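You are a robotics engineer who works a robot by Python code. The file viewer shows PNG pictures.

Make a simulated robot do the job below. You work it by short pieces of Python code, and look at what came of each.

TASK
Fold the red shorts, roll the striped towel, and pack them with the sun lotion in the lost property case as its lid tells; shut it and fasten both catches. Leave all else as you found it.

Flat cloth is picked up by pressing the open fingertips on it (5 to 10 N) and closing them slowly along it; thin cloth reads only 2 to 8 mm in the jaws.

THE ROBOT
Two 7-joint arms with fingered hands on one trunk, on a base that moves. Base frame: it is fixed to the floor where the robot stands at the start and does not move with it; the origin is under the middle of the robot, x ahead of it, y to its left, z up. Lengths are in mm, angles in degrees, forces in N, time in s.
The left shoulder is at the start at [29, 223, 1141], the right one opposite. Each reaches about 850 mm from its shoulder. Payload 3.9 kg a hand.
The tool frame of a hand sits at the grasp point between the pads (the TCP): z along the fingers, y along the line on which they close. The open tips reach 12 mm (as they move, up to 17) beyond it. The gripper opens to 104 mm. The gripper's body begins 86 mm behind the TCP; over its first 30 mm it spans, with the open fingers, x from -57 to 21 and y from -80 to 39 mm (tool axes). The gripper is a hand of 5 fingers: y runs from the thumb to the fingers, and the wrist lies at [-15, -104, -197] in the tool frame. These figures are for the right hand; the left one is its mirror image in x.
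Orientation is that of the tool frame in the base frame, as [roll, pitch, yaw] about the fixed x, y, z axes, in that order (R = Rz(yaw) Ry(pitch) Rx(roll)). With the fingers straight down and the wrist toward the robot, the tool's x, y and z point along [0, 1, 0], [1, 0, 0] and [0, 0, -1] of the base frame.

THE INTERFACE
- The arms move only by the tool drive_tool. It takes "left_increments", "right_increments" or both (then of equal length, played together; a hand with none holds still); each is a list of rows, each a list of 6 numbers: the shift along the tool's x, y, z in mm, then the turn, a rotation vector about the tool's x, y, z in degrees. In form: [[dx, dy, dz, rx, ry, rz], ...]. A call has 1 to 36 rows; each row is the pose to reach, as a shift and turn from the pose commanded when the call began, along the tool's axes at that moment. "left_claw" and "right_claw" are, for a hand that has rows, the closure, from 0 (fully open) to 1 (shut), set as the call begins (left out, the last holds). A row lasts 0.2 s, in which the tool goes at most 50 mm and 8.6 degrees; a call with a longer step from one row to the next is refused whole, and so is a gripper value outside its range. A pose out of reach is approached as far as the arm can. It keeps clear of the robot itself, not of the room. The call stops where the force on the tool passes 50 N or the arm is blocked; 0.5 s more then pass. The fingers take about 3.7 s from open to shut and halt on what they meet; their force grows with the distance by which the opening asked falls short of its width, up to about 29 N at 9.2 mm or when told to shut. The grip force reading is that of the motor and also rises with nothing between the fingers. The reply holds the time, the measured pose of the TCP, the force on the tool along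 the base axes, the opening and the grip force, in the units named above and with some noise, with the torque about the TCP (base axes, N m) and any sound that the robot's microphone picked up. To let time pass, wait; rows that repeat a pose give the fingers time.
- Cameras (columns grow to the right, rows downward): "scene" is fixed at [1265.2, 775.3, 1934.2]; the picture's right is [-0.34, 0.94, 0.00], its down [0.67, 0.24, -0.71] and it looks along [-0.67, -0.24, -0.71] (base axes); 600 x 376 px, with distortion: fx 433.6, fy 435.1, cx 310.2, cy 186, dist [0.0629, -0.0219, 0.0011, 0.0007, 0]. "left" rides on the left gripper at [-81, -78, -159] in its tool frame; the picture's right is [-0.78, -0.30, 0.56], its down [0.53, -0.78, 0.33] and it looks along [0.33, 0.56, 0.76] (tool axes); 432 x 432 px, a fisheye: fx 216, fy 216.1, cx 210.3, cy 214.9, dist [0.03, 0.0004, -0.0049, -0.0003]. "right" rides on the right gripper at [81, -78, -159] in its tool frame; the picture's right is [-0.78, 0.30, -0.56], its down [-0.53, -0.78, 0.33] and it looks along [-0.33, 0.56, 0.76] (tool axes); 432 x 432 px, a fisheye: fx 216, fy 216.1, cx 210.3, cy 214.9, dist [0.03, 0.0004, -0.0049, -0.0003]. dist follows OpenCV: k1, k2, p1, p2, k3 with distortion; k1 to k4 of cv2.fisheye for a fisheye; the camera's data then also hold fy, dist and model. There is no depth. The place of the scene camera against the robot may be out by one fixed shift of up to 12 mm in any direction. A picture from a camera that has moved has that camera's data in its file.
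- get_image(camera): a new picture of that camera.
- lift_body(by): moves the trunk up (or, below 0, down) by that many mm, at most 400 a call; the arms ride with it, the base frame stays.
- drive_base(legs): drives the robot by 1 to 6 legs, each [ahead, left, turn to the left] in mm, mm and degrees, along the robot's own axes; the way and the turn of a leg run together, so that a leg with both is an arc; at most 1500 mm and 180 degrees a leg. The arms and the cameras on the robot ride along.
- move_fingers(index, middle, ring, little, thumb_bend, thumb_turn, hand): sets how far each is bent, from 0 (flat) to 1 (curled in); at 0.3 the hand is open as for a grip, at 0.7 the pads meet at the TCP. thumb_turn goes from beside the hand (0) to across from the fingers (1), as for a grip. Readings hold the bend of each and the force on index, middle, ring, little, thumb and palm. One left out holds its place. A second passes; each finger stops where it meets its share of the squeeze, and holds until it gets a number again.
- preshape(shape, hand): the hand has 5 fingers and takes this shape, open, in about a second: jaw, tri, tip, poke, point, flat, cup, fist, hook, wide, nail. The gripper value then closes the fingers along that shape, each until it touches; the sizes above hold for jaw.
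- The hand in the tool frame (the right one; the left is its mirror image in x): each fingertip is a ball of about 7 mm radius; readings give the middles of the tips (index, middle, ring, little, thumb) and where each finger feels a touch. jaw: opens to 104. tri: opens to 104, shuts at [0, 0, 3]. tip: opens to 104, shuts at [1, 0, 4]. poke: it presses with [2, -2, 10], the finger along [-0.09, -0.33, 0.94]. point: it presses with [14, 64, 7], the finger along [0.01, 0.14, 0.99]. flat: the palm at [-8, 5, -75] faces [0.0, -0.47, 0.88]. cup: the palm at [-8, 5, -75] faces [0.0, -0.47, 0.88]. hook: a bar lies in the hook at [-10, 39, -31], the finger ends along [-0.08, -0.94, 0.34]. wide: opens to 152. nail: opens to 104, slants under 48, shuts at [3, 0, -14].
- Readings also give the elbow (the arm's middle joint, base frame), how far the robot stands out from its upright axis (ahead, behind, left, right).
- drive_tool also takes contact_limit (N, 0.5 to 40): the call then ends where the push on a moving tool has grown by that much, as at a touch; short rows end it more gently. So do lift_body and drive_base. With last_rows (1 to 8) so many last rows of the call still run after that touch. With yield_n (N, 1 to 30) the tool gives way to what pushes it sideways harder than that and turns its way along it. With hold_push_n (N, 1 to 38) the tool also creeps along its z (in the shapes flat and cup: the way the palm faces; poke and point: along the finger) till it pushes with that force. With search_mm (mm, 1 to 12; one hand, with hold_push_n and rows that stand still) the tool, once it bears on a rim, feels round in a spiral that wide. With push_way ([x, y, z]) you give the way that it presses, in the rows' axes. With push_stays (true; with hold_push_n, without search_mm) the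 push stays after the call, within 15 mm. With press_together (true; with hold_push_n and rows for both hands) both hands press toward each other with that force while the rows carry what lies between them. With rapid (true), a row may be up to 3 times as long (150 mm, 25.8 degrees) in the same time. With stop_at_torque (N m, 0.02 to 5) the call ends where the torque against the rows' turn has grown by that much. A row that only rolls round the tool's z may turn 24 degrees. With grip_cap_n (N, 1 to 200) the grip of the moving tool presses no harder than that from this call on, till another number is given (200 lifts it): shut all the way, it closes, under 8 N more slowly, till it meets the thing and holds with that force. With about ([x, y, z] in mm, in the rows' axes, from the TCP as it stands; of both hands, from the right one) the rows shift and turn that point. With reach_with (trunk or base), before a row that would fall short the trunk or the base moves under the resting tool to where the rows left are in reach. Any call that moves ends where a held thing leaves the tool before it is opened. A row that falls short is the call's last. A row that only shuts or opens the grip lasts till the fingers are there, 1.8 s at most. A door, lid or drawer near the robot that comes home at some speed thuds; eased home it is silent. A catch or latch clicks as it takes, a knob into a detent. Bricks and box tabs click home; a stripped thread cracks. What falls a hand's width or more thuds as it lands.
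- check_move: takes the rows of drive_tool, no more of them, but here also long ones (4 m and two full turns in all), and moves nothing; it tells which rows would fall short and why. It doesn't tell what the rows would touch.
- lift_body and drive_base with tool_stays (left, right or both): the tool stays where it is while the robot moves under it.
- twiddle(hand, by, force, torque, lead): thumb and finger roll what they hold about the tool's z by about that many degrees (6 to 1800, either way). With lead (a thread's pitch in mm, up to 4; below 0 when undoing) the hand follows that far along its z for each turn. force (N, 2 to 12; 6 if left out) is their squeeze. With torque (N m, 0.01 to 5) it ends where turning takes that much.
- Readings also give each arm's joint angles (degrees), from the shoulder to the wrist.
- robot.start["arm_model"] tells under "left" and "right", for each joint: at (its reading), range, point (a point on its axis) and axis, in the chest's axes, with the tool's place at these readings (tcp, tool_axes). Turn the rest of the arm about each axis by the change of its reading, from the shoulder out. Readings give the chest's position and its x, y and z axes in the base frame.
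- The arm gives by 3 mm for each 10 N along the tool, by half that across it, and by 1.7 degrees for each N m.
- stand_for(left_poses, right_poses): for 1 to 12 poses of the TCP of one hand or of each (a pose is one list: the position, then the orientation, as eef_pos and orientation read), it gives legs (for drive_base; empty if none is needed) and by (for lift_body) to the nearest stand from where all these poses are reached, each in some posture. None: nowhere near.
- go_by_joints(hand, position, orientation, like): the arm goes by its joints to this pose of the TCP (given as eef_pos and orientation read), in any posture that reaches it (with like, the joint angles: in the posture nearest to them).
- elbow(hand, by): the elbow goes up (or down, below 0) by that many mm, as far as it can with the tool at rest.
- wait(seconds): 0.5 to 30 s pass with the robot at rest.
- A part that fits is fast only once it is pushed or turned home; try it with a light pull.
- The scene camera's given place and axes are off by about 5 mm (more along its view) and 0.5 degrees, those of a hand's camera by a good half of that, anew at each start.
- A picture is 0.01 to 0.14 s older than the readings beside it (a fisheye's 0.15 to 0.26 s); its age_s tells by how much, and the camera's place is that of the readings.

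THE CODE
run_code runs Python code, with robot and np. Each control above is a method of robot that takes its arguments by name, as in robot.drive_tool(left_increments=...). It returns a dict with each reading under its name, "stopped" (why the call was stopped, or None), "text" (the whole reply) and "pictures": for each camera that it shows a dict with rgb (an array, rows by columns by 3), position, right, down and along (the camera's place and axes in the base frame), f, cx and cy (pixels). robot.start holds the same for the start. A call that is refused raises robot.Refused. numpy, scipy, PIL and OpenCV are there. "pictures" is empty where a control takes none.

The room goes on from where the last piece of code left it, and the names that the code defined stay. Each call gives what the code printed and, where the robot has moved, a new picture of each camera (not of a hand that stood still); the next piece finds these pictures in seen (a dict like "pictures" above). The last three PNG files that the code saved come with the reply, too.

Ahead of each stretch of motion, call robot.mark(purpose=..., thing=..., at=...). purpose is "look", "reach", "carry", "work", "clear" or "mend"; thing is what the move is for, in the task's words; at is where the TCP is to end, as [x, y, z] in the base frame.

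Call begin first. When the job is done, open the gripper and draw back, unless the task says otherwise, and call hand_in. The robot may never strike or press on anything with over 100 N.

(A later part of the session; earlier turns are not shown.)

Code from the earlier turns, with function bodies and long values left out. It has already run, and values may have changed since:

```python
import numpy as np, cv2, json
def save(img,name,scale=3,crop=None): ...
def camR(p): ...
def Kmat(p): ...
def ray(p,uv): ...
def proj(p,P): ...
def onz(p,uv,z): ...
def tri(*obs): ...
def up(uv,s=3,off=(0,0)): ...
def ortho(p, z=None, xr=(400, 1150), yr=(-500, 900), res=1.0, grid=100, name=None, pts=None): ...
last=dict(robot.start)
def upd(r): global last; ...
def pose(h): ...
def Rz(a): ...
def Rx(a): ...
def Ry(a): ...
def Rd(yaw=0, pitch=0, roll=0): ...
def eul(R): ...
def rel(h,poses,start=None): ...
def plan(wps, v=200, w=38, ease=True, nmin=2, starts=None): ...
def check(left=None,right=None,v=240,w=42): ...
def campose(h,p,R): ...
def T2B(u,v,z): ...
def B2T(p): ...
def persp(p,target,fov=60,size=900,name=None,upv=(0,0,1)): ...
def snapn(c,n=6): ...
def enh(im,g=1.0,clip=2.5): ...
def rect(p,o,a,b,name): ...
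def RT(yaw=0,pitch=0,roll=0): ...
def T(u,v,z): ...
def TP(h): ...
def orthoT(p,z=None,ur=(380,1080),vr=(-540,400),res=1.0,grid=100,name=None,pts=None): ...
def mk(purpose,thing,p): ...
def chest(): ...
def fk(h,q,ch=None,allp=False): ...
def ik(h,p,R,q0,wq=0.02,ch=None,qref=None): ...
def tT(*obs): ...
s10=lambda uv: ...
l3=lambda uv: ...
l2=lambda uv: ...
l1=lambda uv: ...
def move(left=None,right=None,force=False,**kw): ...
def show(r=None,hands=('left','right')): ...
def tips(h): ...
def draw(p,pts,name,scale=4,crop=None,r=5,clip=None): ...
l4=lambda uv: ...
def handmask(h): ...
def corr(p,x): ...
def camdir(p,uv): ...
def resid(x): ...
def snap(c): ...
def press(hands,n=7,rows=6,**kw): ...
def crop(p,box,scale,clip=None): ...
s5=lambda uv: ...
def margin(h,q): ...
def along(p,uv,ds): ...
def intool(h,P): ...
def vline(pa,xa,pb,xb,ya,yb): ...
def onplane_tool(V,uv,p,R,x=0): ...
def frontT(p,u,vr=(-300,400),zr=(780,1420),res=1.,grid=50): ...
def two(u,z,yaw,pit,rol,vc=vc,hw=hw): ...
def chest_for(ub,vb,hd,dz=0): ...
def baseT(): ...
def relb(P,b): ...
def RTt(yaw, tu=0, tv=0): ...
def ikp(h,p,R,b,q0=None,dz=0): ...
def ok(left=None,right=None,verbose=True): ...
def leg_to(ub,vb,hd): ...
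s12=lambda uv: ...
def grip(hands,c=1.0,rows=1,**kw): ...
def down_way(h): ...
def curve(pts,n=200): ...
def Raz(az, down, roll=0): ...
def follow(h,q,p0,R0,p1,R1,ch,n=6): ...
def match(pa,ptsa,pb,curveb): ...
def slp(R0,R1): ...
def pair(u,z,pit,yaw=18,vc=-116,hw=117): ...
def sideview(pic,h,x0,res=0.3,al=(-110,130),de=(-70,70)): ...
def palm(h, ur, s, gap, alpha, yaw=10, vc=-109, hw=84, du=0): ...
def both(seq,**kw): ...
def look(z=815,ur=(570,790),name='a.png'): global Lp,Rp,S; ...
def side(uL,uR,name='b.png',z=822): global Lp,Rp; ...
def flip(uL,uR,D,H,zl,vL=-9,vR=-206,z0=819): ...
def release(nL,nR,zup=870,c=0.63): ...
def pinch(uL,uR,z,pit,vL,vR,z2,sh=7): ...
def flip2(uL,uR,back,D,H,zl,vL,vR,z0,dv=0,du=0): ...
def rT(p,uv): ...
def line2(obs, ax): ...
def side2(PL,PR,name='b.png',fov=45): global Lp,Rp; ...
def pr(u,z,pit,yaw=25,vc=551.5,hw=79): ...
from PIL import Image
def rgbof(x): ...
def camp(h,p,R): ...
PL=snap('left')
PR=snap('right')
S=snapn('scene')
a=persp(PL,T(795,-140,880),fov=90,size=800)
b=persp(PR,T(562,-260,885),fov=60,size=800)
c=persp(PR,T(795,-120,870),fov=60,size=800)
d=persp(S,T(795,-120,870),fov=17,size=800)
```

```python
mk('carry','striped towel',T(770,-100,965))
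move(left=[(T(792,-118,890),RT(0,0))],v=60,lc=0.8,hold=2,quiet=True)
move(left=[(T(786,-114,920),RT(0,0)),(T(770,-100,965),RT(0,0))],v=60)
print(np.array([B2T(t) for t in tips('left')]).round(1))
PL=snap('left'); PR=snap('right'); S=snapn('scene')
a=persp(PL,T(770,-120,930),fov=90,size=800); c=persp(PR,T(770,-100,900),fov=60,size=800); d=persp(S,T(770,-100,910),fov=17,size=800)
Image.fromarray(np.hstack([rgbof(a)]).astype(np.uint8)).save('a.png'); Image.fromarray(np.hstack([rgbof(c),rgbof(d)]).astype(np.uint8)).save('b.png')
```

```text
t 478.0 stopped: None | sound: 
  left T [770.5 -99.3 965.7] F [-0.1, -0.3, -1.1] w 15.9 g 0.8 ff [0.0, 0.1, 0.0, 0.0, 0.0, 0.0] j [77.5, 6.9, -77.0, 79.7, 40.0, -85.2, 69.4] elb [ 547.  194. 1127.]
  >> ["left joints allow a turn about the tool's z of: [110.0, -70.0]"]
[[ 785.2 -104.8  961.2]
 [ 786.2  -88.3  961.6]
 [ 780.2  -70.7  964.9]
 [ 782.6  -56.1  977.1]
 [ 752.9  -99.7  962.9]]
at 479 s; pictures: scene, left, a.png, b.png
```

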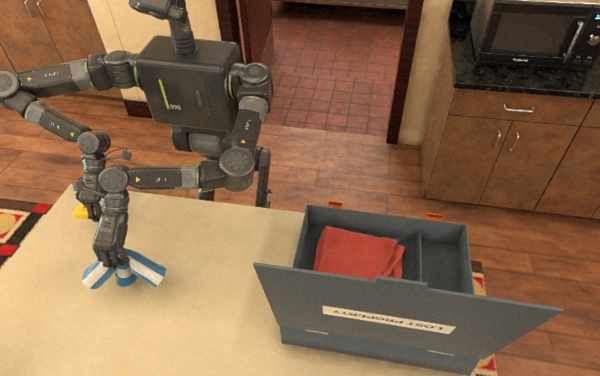

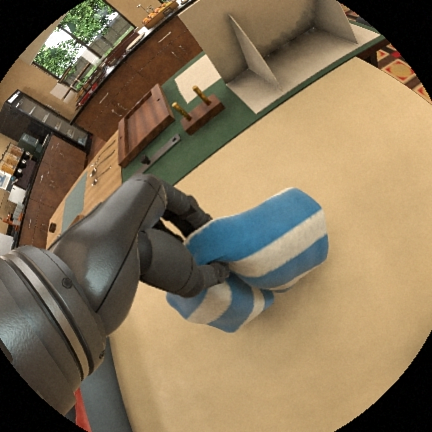

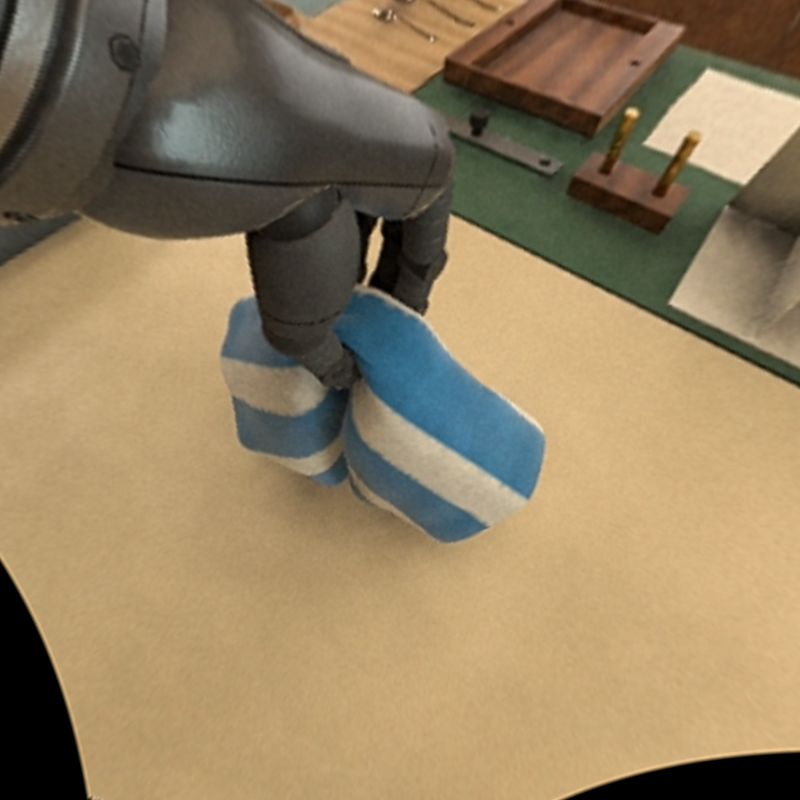

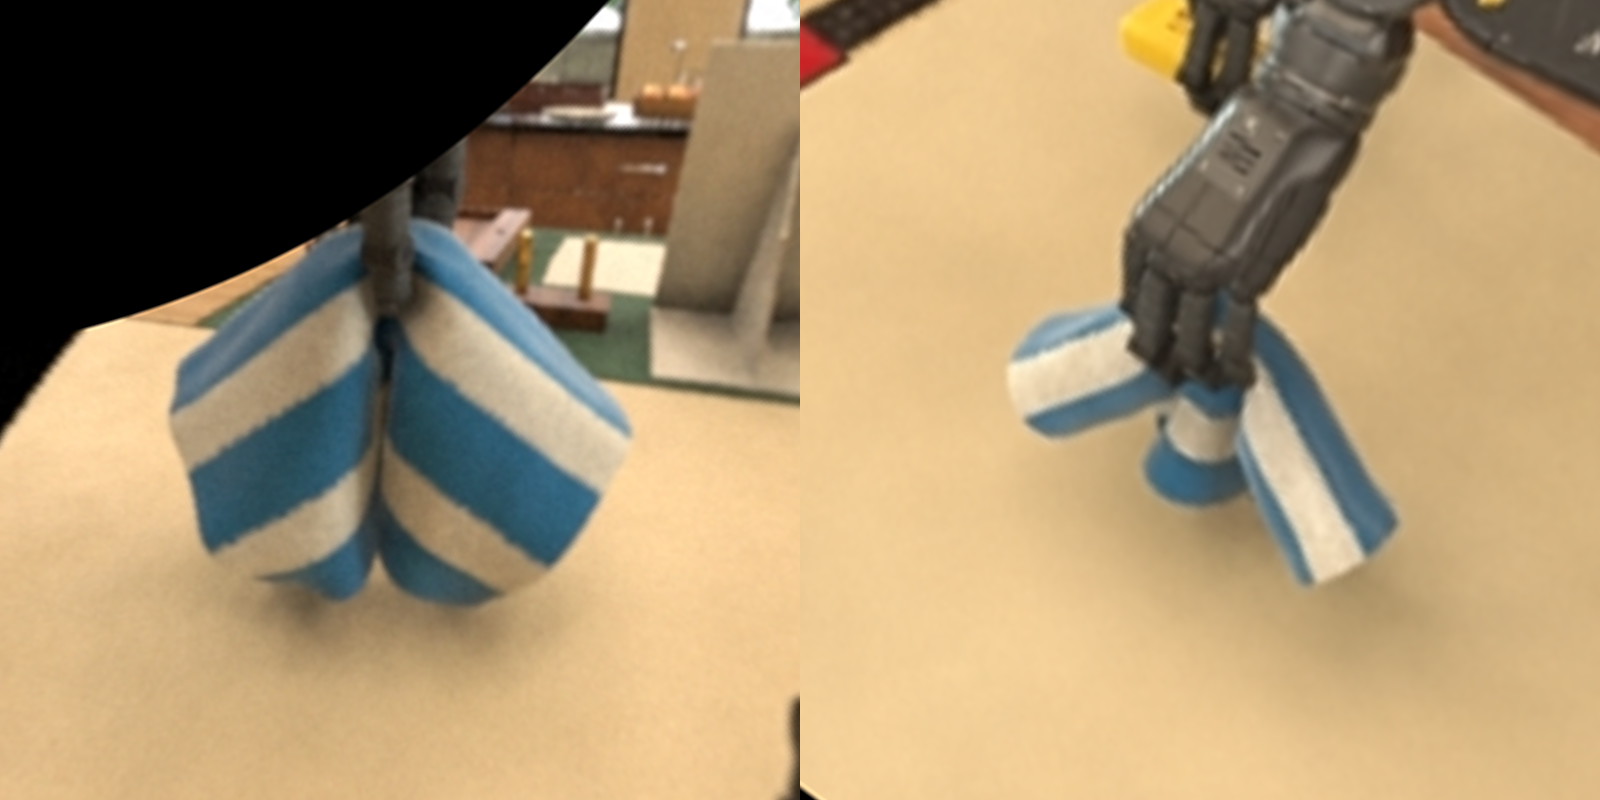

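```python
ub,vb,hd=baseT(); dv=545-vb
Lw=[(T(720,-20,1020),RT(-25,5)),(T(660,60,1055),RT(-60,8)),(T(622,700-dv,1065),RT(-90,8))]
Rw=[(T(600,-240,930),RT(2.5,6)),(T(660,-180,975),RT(1,14)),(T(720,470-dv,990),RT(0,20))]
print(ok(left=Lw,right=Rw))
b=(212,545,0)
q=ikp('left',T(622,700,1065),RT(-90,8),b,np.array(last['left_joint angles']))
for v,z in ((750,975),(812,905),(795,846)):
    q=ikp('left',T(622,v,z),RT(-90,0),b,q)
q=ikp('right',T(720,470,990),RT(0,20),b,np.array(last['right_joint angles']))
q=ikp('right',T(821,540,879),RT(0,20,30),b,q)
```

```text
11 rows: every row is in reach
True
left [ 622.  700. 1065.] [ 53.   39.1 -24.8 105.4  98.2 -97.1 -35.8] 0.0 0.0 elb [ 233.  421. 1054.] wr [ 425.  286. 1246.] wrT [ 637.  831. 1246.]
left [622. 750. 975.] [ 43.4  45.  -27.2 104.7  91.7 -94.9 -46.8] 0.0 0.0 elb [ 191.  447. 1036.] wr [ 425.  309. 1172.] wrT [ 637.  854. 1172.]
left [622. 812. 905.] [ 33.2  50.4 -24.5  97.9  91.8 -90.2 -62.4] 0.0 0.0 elb [ 148.  469. 1028.] wr [ 425.  372. 1103.] wrT [ 637.  917. 1103.]
left [622. 795. 846.] [ 29.   46.9 -27.4  94.9  87.1 -84.6 -66.2] 0.0 0.0 elb [ 141.  454. 1005.] wr [ 425.  354. 1043.] wrT [ 637.  899. 1043.]
right [720. 470. 990.] [  95.4   31.8 -106.6  118.6   27.8  -79.6  100.3] 0.0 0.0 elb [ 306. -381. 1215.] wr [ 343.  -90. 1139.] wrT [ 555.  455. 1139.]
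right [821. 540. 879.] [ 72.3  24.9 -98.9  86.1   5.8 -44.4 121.3] 0.0 0.0 elb [ 305. -345. 1098.] wr [ 443.  -93. 1001.] wrT [ 655.  452. 1001.]
at 479 s; pictures: scene
```

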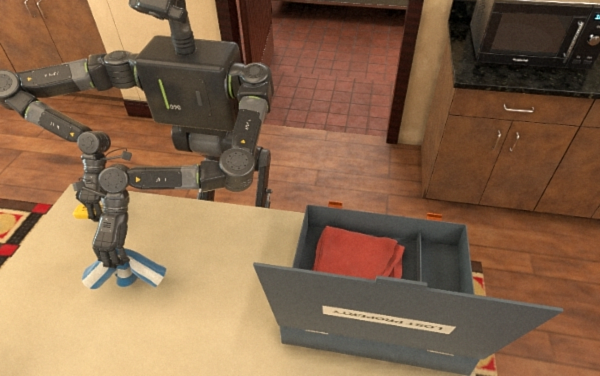

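```python
mk('carry','striped towel and sun lotion',T(622,700,1065))
move(left=Lw,right=Rw,v=170,w=36)
r=robot.drive_base(legs=[leg_to(210,540,0)]); upd(r); show(r); print(baseT())
PL=snap('left'); PR=snap('right'); S=snapn('scene')
pl=B2T(pose('left')[0])
a=persp(PL,T(622,720,900),fov=90,size=800); c=persp(PR,T(800,520,880),fov=90,size=800)
Image.fromarray(np.hstack([rgbof(a),rgbof(c)]).astype(np.uint8)).save('a.png')
d=persp(S,T(622,650,980),fov=35,size=900); Image.fromarray(rgbof(d).astype(np.uint8)).save('b.png')
```

```text
t 483.1 stopped: None | sound: 
  left T [ 621.4  109.1 1063.7] F [-0.2, 0.1, -0.8] w 15.6 g 0.9 ff [0.1, 0.1, 0.0, 0.0, 0.1, 0.0] j [73.6, 55.5, -58.2, 105.5, 114.7, -74.7, -42.5] elb [ 423.  435. 1149.]
  right T [ 719.9 -120.1  990.6] F [-0.1, -0.1, -1.5] w 39.6 g 12.1 ff [5.9, 5.9, 0.0, 0.1, 12.2, 0.0] j [96.3, 31.3, -107.3, 118.3, 27.7, -78.9, 100.6] elb [ 513. -426. 1219.]
  >> ["left joints allow a turn about the tool's z of: [140.0, -190.0]", "right joints allow a turn about the tool's z of: [90.0, -70.0]"]
t 487.5 stopped: None | sound: 
  left T [ 622.6  712.5 1063.3] F [0.3, 0.1, -0.5] w 15.6 g 0.3 ff [0.0, 0.0, 0.1, 0.1, 0.0, 0.1] j [73.5, 55.5, -58.2, 105.5, 114.7, -74.7, -42.5] elb [ 421. 1037. 1149.]
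  right T [722.  483.7 990.7] F [0.0, 0.2, -1.4] w 39.6 g 12.4 ff [5.5, 6.0, 0.0, 0.1, 12.0, 0.0] j [96.3, 31.3, -107.3, 118.3, 27.7, -78.9, 100.6] elb [ 516.  176. 1219.]
(np.float64(210.5), np.float64(555.2), -0.1)
at 489 s; pictures: scene, right, left, a.png, b.png
```

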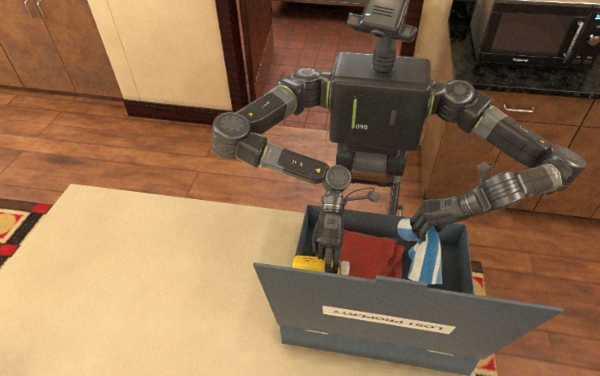

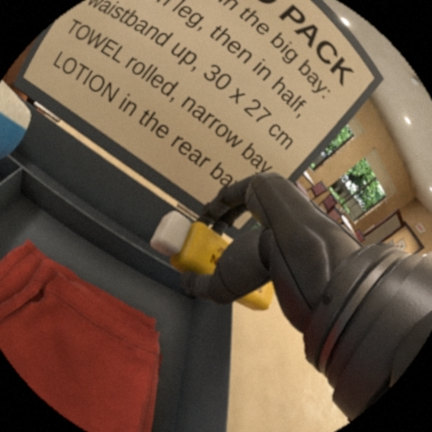

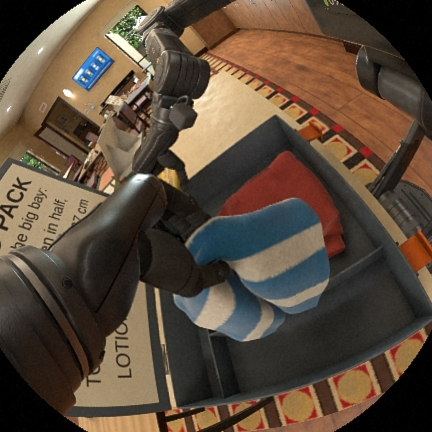

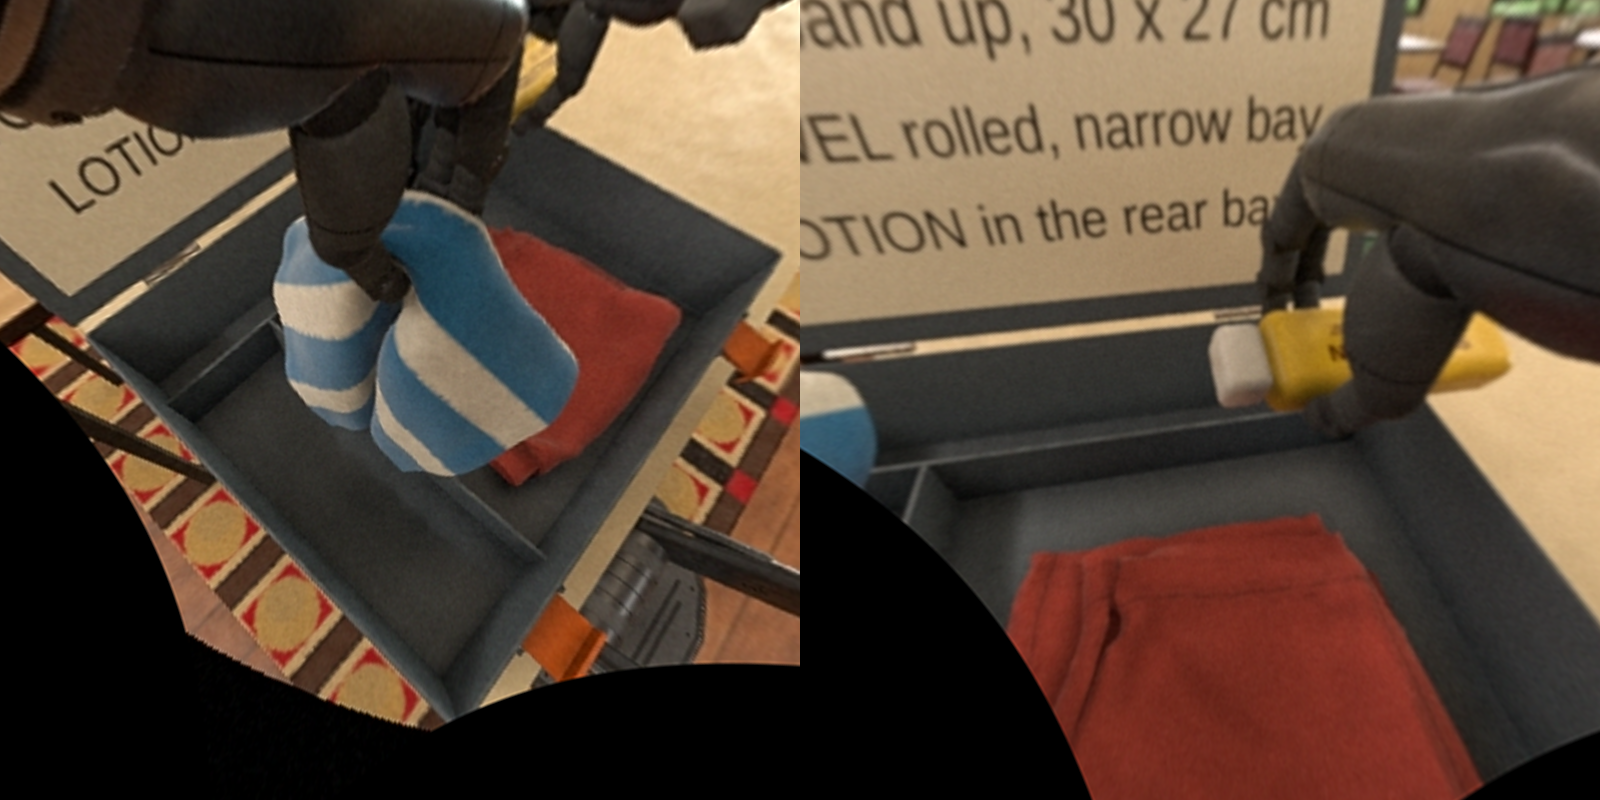

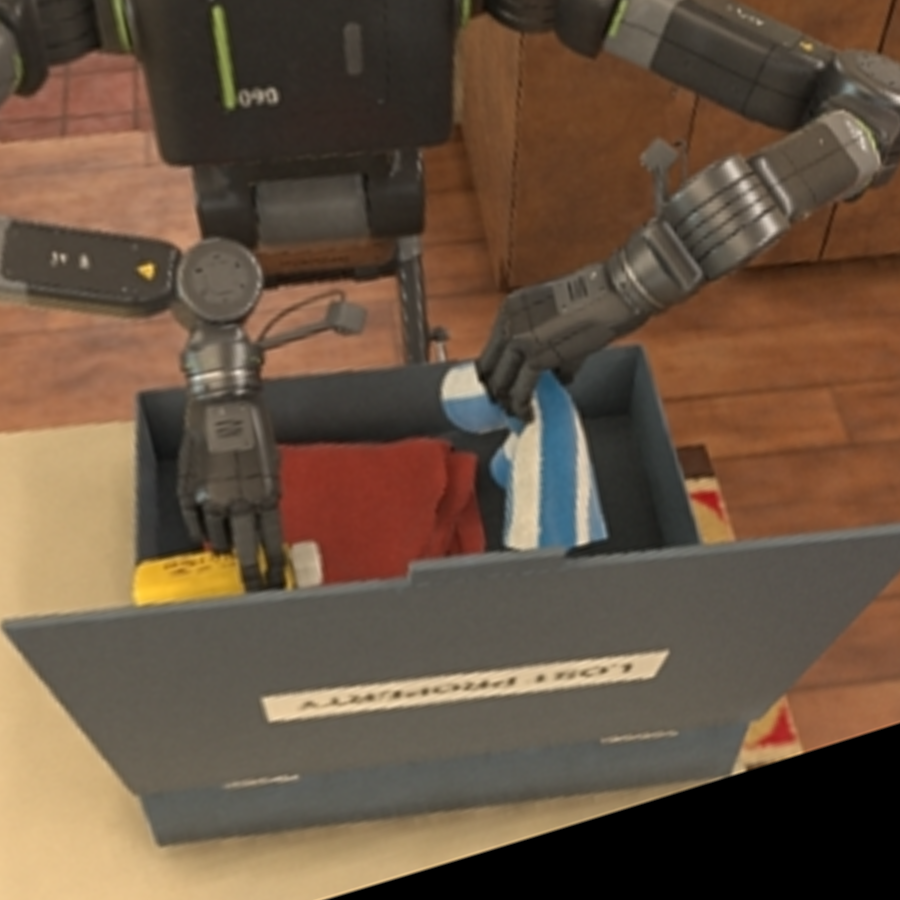

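```python
pl=B2T(pose('left')[0]); print(pl)
a=orthoT(S,z=pl[2]-60,ur=(450,800),vr=(600,850),res=0.45,grid=50); b=orthoT(PL,z=pl[2]-60,ur=(450,800),vr=(600,850),res=0.45,grid=50); c=orthoT(PR,z=pl[2]-60,ur=(450,800),vr=(600,850),res=0.45,grid=50)
Image.fromarray(np.hstack([a,b,c]).astype(np.uint8)).save('a.png')
print(B2T(np.array(PL['position'])),B2T(np.array(PR['position'])),B2T(np.array(S['position'])))
```

```text
[ 622.5852086   712.51390024 1063.3       ]
[ 540.36824127  810.77971494 1209.62960968] [ 590.08602634  559.0749521  1114.96422489] [1377.11977043  546.28647341 1933.86142141]
at 489 s; pictures: a.png
```

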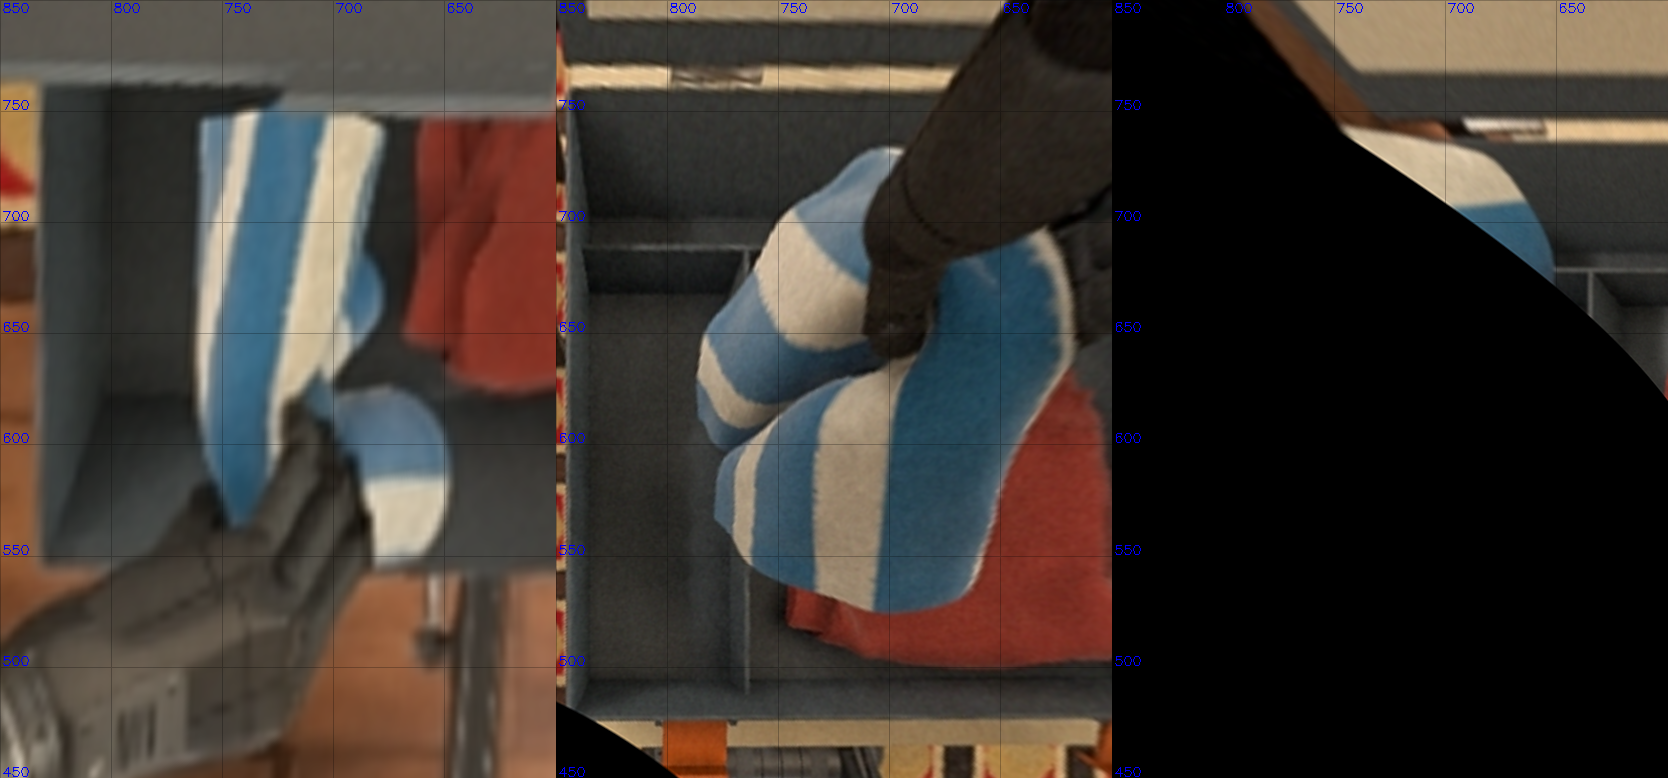

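```python
mk('carry','striped towel',T(617,808,905))
Lw=[(T(618,722,1005),RT(-94,5)),(T(617,756,978),RT(-96,3)),(T(617,795,950),RT(-96,2)),(T(617,809,908),RT(-95,0))]
move(left=Lw,v=90)
PL=snap('left'); PR=snap('right'); S=snapn('scene')
a=persp(PL,T(622,790,850),fov=100,size=800,upv=T(1,0,0)); d=persp(S,T(622,780,880),fov=22,size=800)
Image.fromarray(np.hstack([rgbof(a),rgbof(d)]).astype(np.uint8)).save('a.png')
```

```text
t 491.6 stopped: None | sound: 
  left T [617.  808.8 908.3] F [0.0, -0.1, -0.4] w 15.6 g 0.5 ff [0.0, 0.1, 0.0, 0.0, 0.0, 0.1] j [58.2, 62.3, -63.2, 98.5, 108.8, -72.7, -67.8] elb [ 374. 1058. 1117.]
  >> ["left joints allow a turn about the tool's z of: [130.0, -200.0]"]
at 492 s; pictures: scene, left, a.png
```

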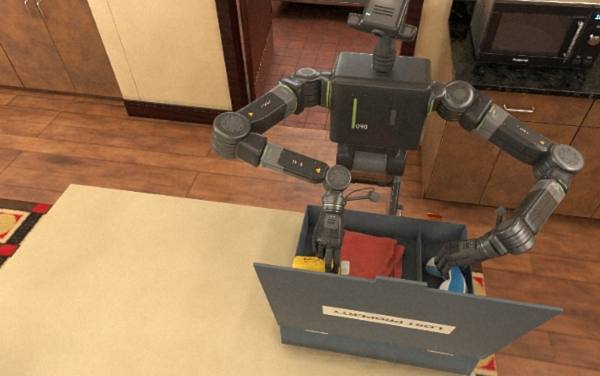

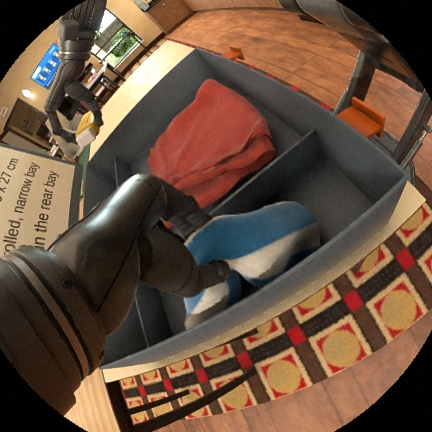

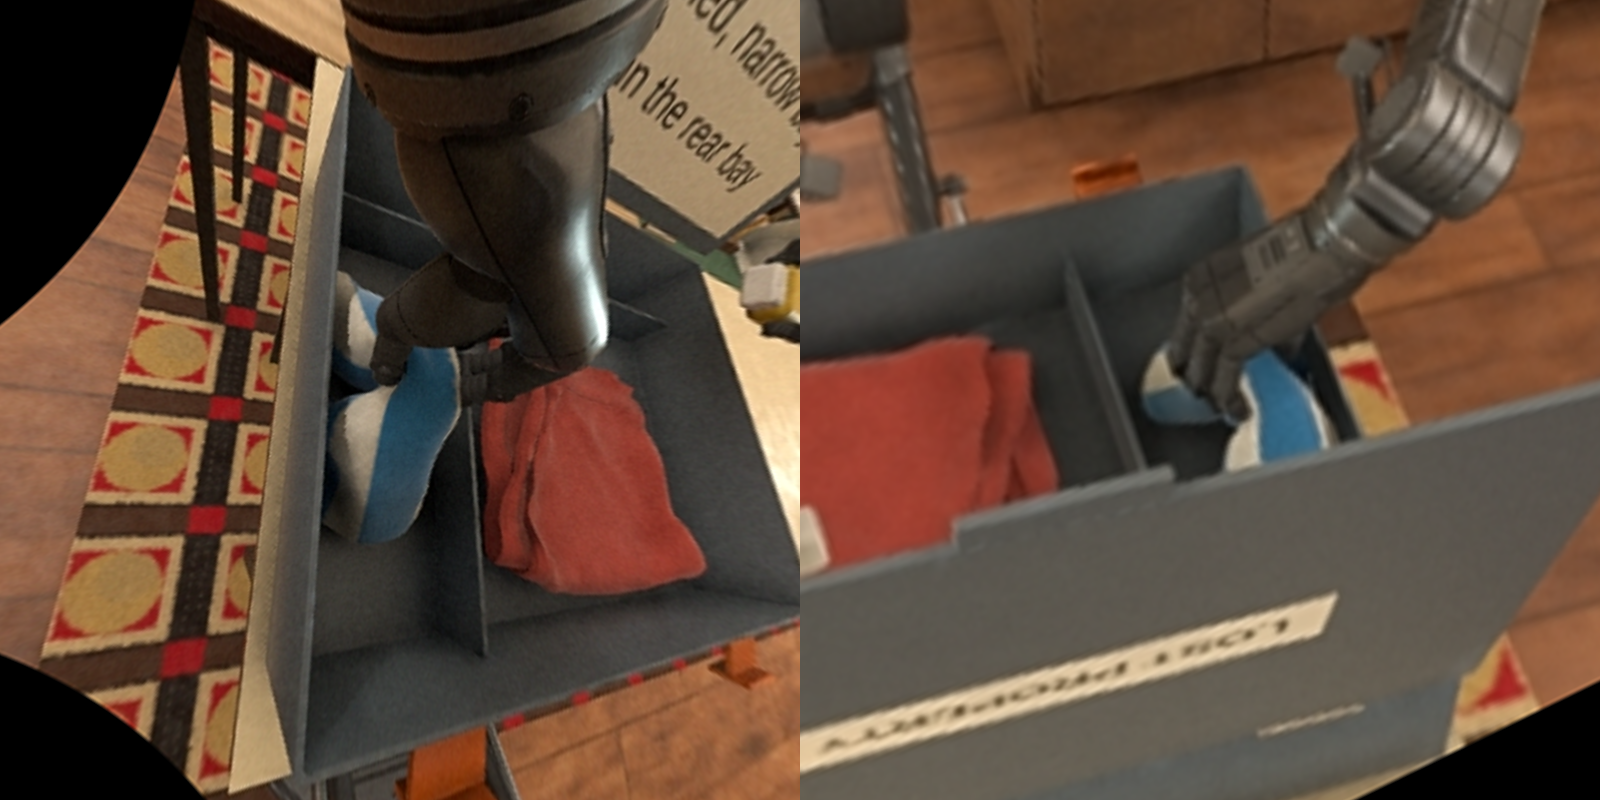

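```python
mk('carry','striped towel',T(617,793,846))
move(left=[(T(617,805,876),RT(-93,-3)),(T(617,793,846),RT(-92,-6))],v=45)
PL=snapn('left'); S=snapn('scene')
a=persp(PL,T(622,790,830),fov=100,size=800,upv=T(1,0,0)); d=persp(S,T(600,780,850),fov=18,size=800)
Image.fromarray(np.hstack([rgbof(a),rgbof(d)]).astype(np.uint8)).save('a.png')
```

```text
t 494.1 stopped: None | sound: 
  left T [617.1 793.  846.8] F [-0.4, 0.5, 2.4] w 15.6 g 0.3 ff [0.1, 0.0, 0.0, 0.1, 0.1, 0.0] j [54.8, 57.9, -67.3, 98.4, 97.2, -67.1, -61.3] elb [ 386. 1044. 1094.]
  >> ["left joints allow a turn about the tool's z of: [140.0, -140.0]"]
at 499 s; pictures: scene, left, a.png
```

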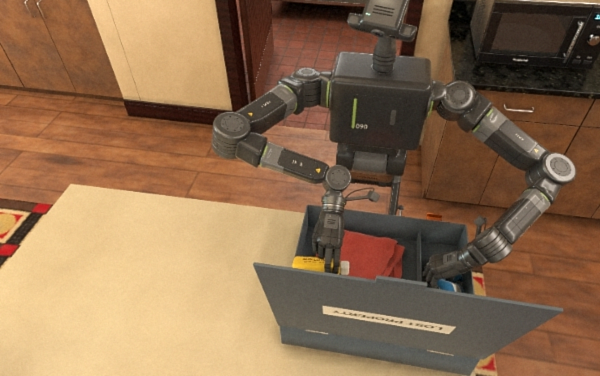

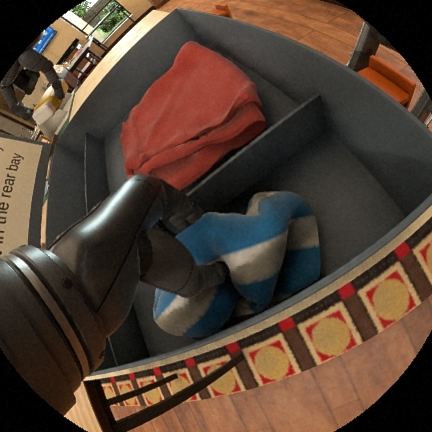

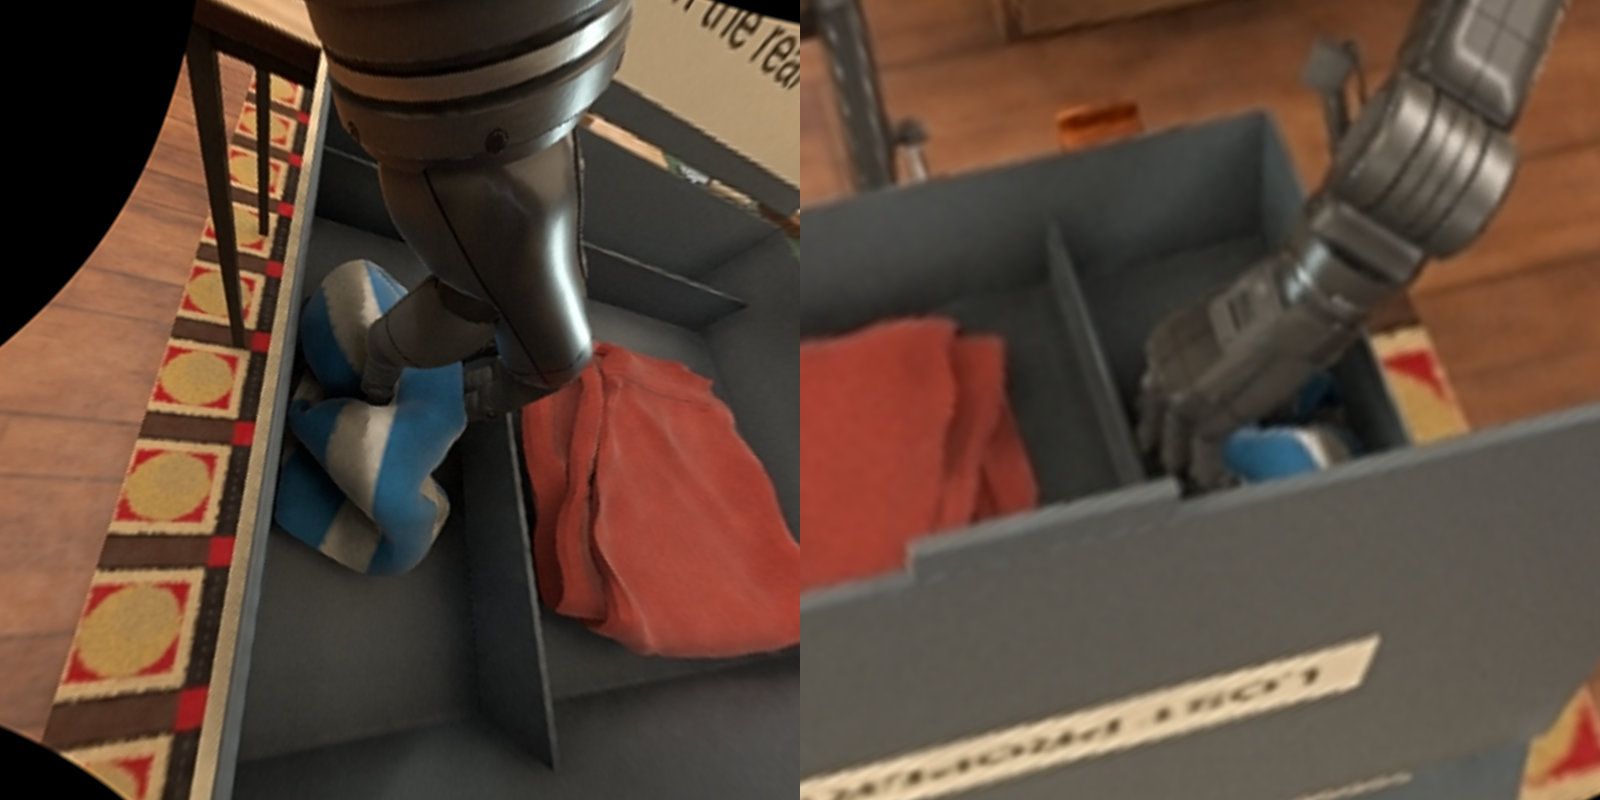

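```python
mk('mend','striped towel',T(680,735,1015))
Lw=[(T(617,797,900),RT(-93,-3)),(T(630,792,975),RT(-94,0)),(T(680,735,1015),RT(-95,0))]
Rw=[(T(770,520,965),RT(0,24,14)),(T(805,545,935),RT(0,25,28)),(T(815,550,912),RT(0,26,33))]
if ok(left=Lw,right=Rw):
    move(left=Lw,right=Rw,v=100)
    PL=snap('left'); PR=snapn('right',4); S=snapn('scene',4)
    a=persp(PL,T(680,735,940),fov=90,size=800,upv=T(1,0,0)); d=persp(S,T(650,720,960),fov=22,size=800)
    Image.fromarray(np.hstack([rgbof(a),rgbof(d)]).astype(np.uint8)).save('a.png')
    c=persp(PR,T(820,540,860),fov=70,size=900); Image.fromarray(rgbof(c).astype(np.uint8)).save('b.png')
    print(np.array([B2T(t) for t in tips('right')]).round(1))
```

```text
6 rows: every row is in reach
t 503.3 stopped: None | sound: 
  left T [ 680.4  735.  1014.2] F [0.4, 0.3, -0.6] w 15.6 g 0.6 ff [0.0, 0.0, 0.0, 0.0, 0.0, 0.1] j [74.4, 46.5, -62.2, 89.0, 108.0, -83.6, -54.4] elb [ 459. 1003. 1140.]
  right T [814.6 549.6 912.7] F [0.0, -0.3, 0.0] w 38.7 g 12.3 ff [4.8, 7.5, 0.0, 0.0, 12.5, 0.0] j [73.4, 26.7, -99.0, 92.6, -1.2, -51.4, 128.8] elb [ 514.  201. 1105.]
  >> ["left joints allow a turn about the tool's z of: [120.0, -210.0]", "right joints allow a turn about the tool's z of: [160.0, -340.0]"]
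[[840.  553.3 924.3]
 [839.3 537.5 915.2]
 [781.9 497.8 947.6]
 [778.8 486.2 943.1]
 [788.7 558.8 899.1]]
at 506 s; pictures: scene, right, left, a.png, b.png
```

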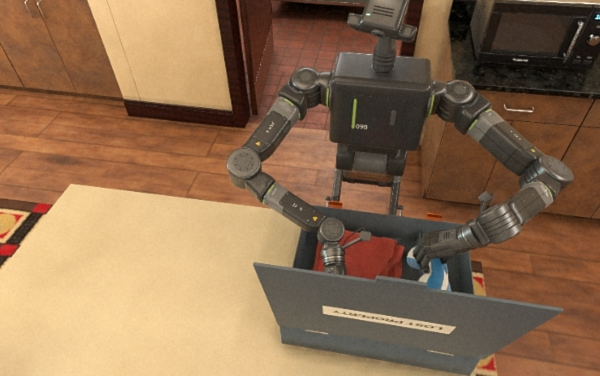

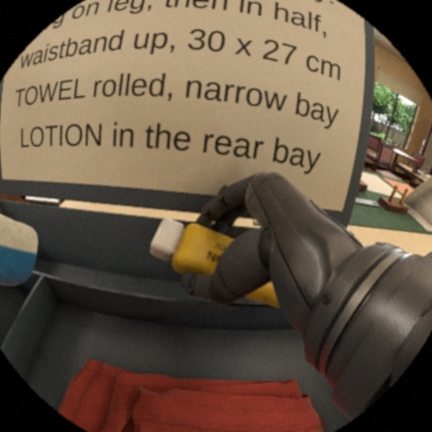

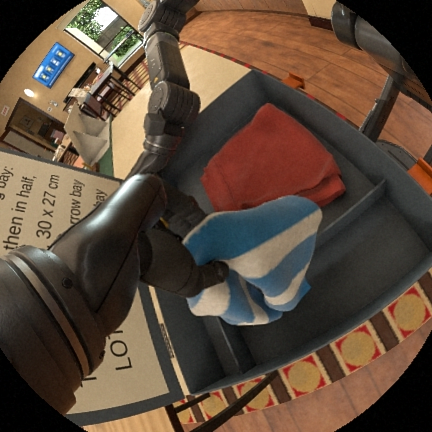

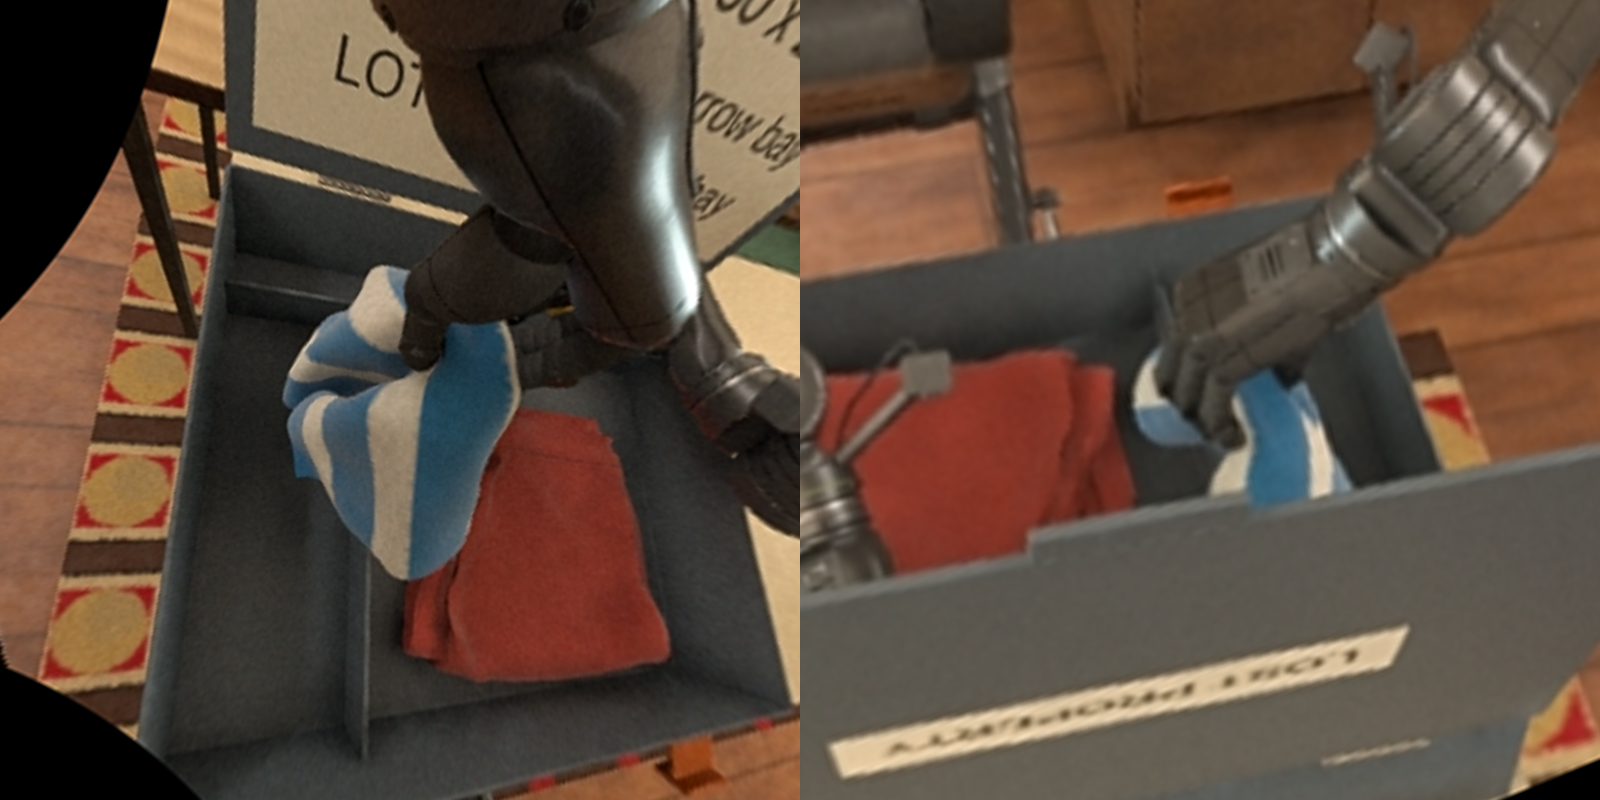

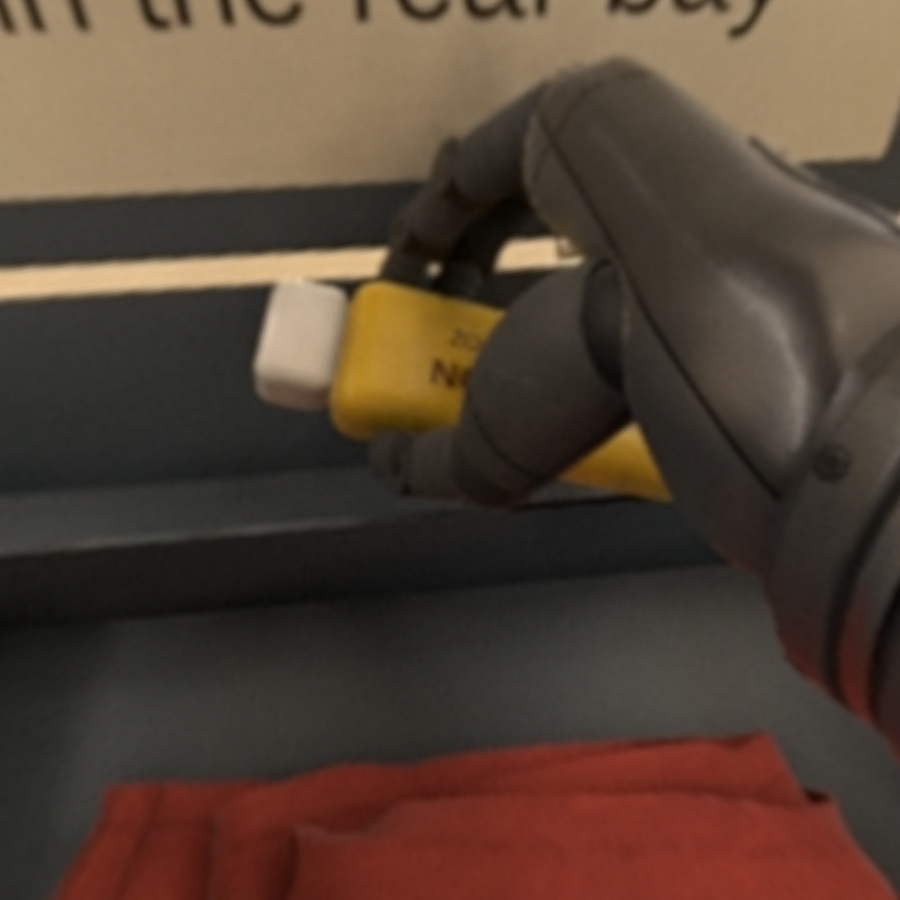

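```python
ims=[]
for P,z in ((PR,859),(PL,859),(PR,905),(PL,905)):
    ims.append(orthoT(P,z=z,ur=(760,900),vr=(420,880),res=0.5,grid=20))
Image.fromarray(np.vstack(ims).astype(np.uint8)).save('a.png')
print(B2T(np.array(PL['position'])),B2T(np.array(PR['position'])))
p,R=pose('right')
pts=[p+R@np.array([x,y,z]) for x in (22,-102) for y in (-23,21) for z in (-8,18)]
print(np.array([B2T(q) for q in pts]).round())
draw(PR,pts,'b.png',scale=6,crop=(130,180,330,340))
print(last['right_moment'],last['right_contact_force'],last.get('right_touch'))
```

```text
[ 606.07571726  817.71007757 1174.0586349 ] [ 672.18181367  554.86578155 1047.13546032]
[[790. 570. 922.]
 [802. 582. 903.]
 [830. 559. 938.]
 [841. 572. 919.]
 [790. 466. 855.]
 [802. 478. 835.]
 [830. 455. 871.]
 [841. 468. 851.]]
[-0.07, 0.02, -0.01] [0.0, -0.3, 0.0] [[10.0, 20.8, 3.4], [-8.7, 20.6, 3.8], None, None, [0.0, -25.2, 3.1]]
at 506 s; pictures: a.png, b.png
```

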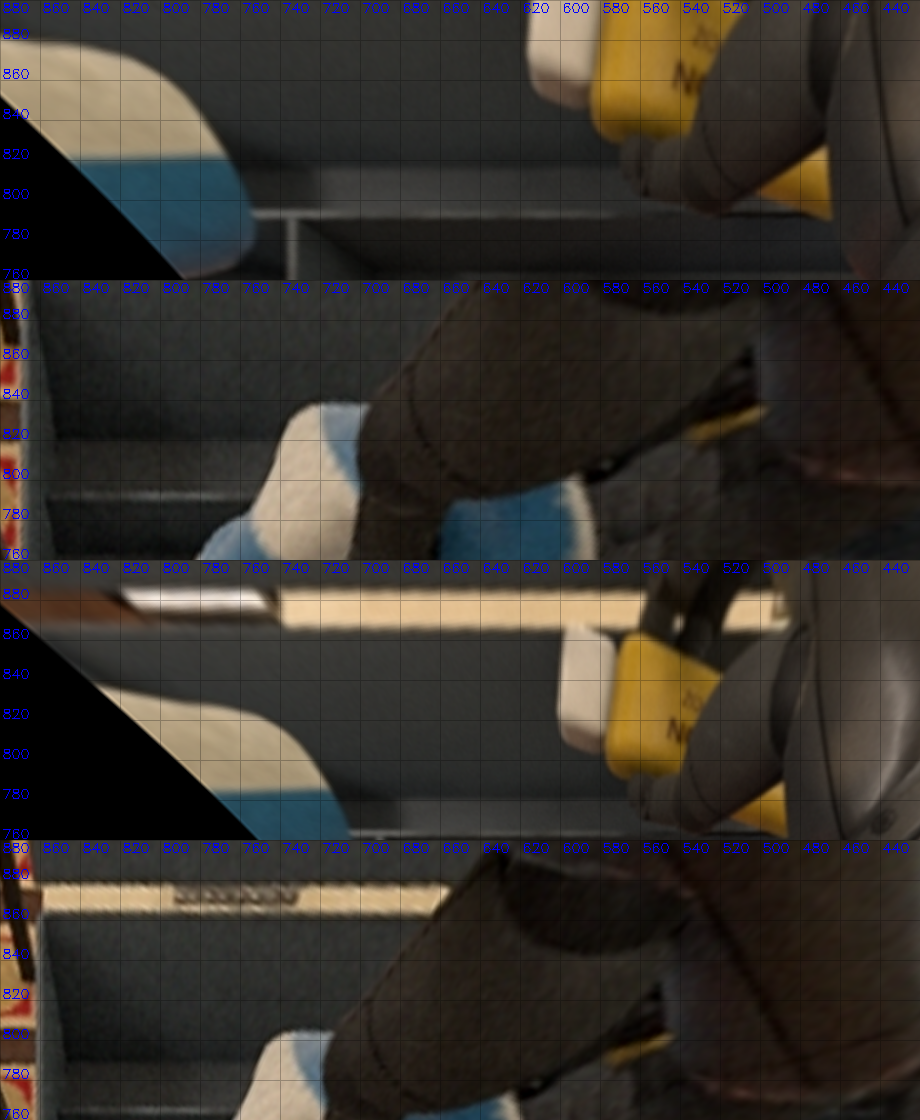

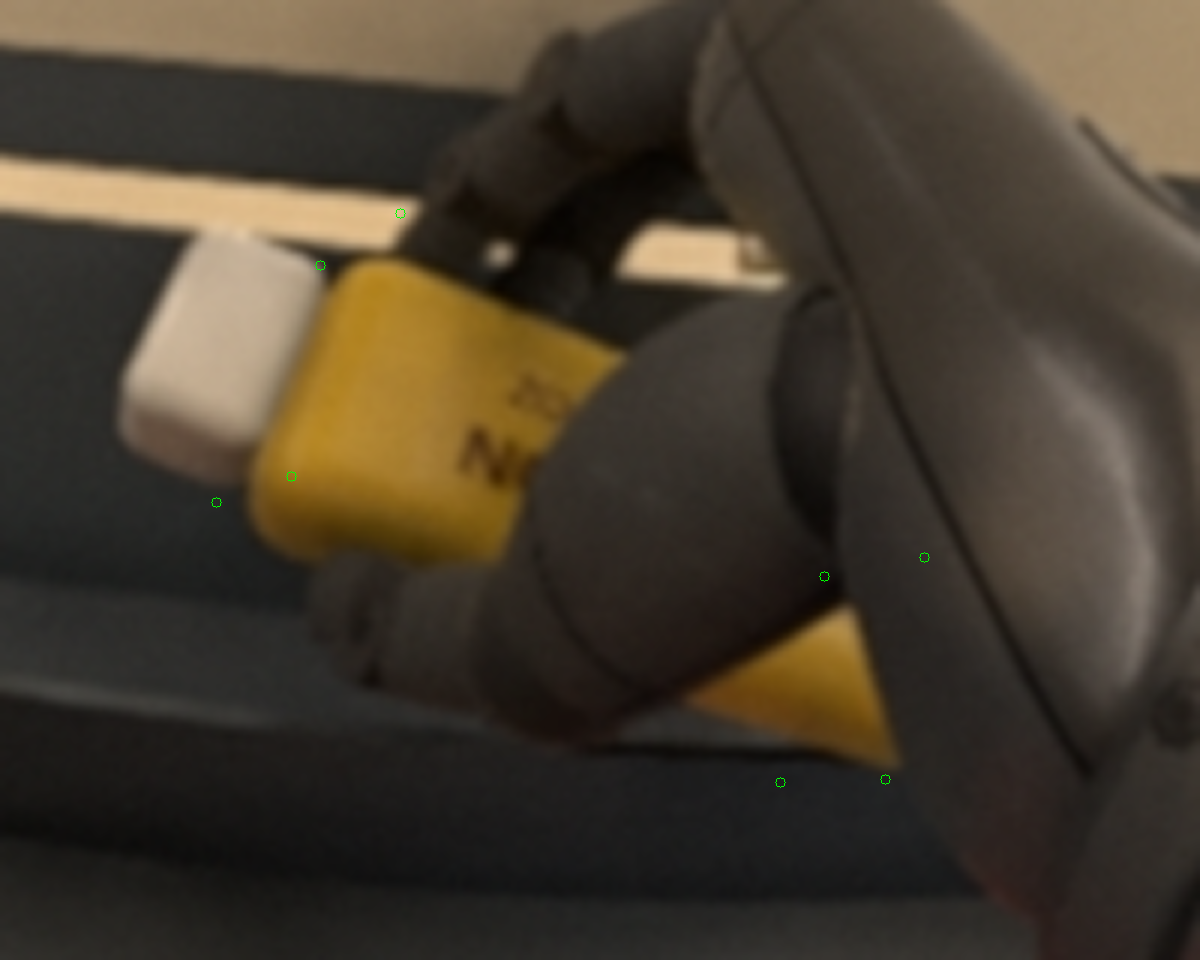

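```python
mk('carry','sun lotion',T(817,552,883))
move(right=[(T(818,550,913),RT(7,28,35)),(T(817.5,552,883),RT(5,29,39))],v=30,w=20,contact_limit=4)
PR=snapn('right',3)
c=persp(PR,T(820,540,860),fov=70,size=900); Image.fromarray(rgbof(c).astype(np.uint8)).save('b.png')
print(np.array([B2T(t) for t in tips('right')]).round(1), last['right_moment'])
```

```text
t 507.8 stopped: stopped in row 8 (right hand): the force on the tool changed by as much as was asked; the commanded pose now lies on the row's line, as far along as the tool got | sound: 
  right T [817.3 552.2 891.1] F [-1.5, -0.6, -2.6] w 38.4 g 11.9 ff [5.4, 11.3, 0.0, 0.0, 12.3, 0.0] j [66.7, 27.9, -95.5, 88.3, -13.6, -41.6, 136.2] elb [ 498.  194. 1074.]
  >> ["right joints allow a turn about the tool's z of: [170.0, -30.0]", "stopped in row 8 (right hand): the force on the tool changed by as much as was asked; the commanded pose now lies on the row's line, as far along as the tool got"]
[[841.6 554.6 903.6]
 [843.2 542.7 892.3]
 [787.  495.  919.3]
 [784.9 483.7 913.5]
 [791.4 560.9 877.2]] [0.08, -0.04, 0.02]
at 508 s; pictures: scene, right, b.png
```

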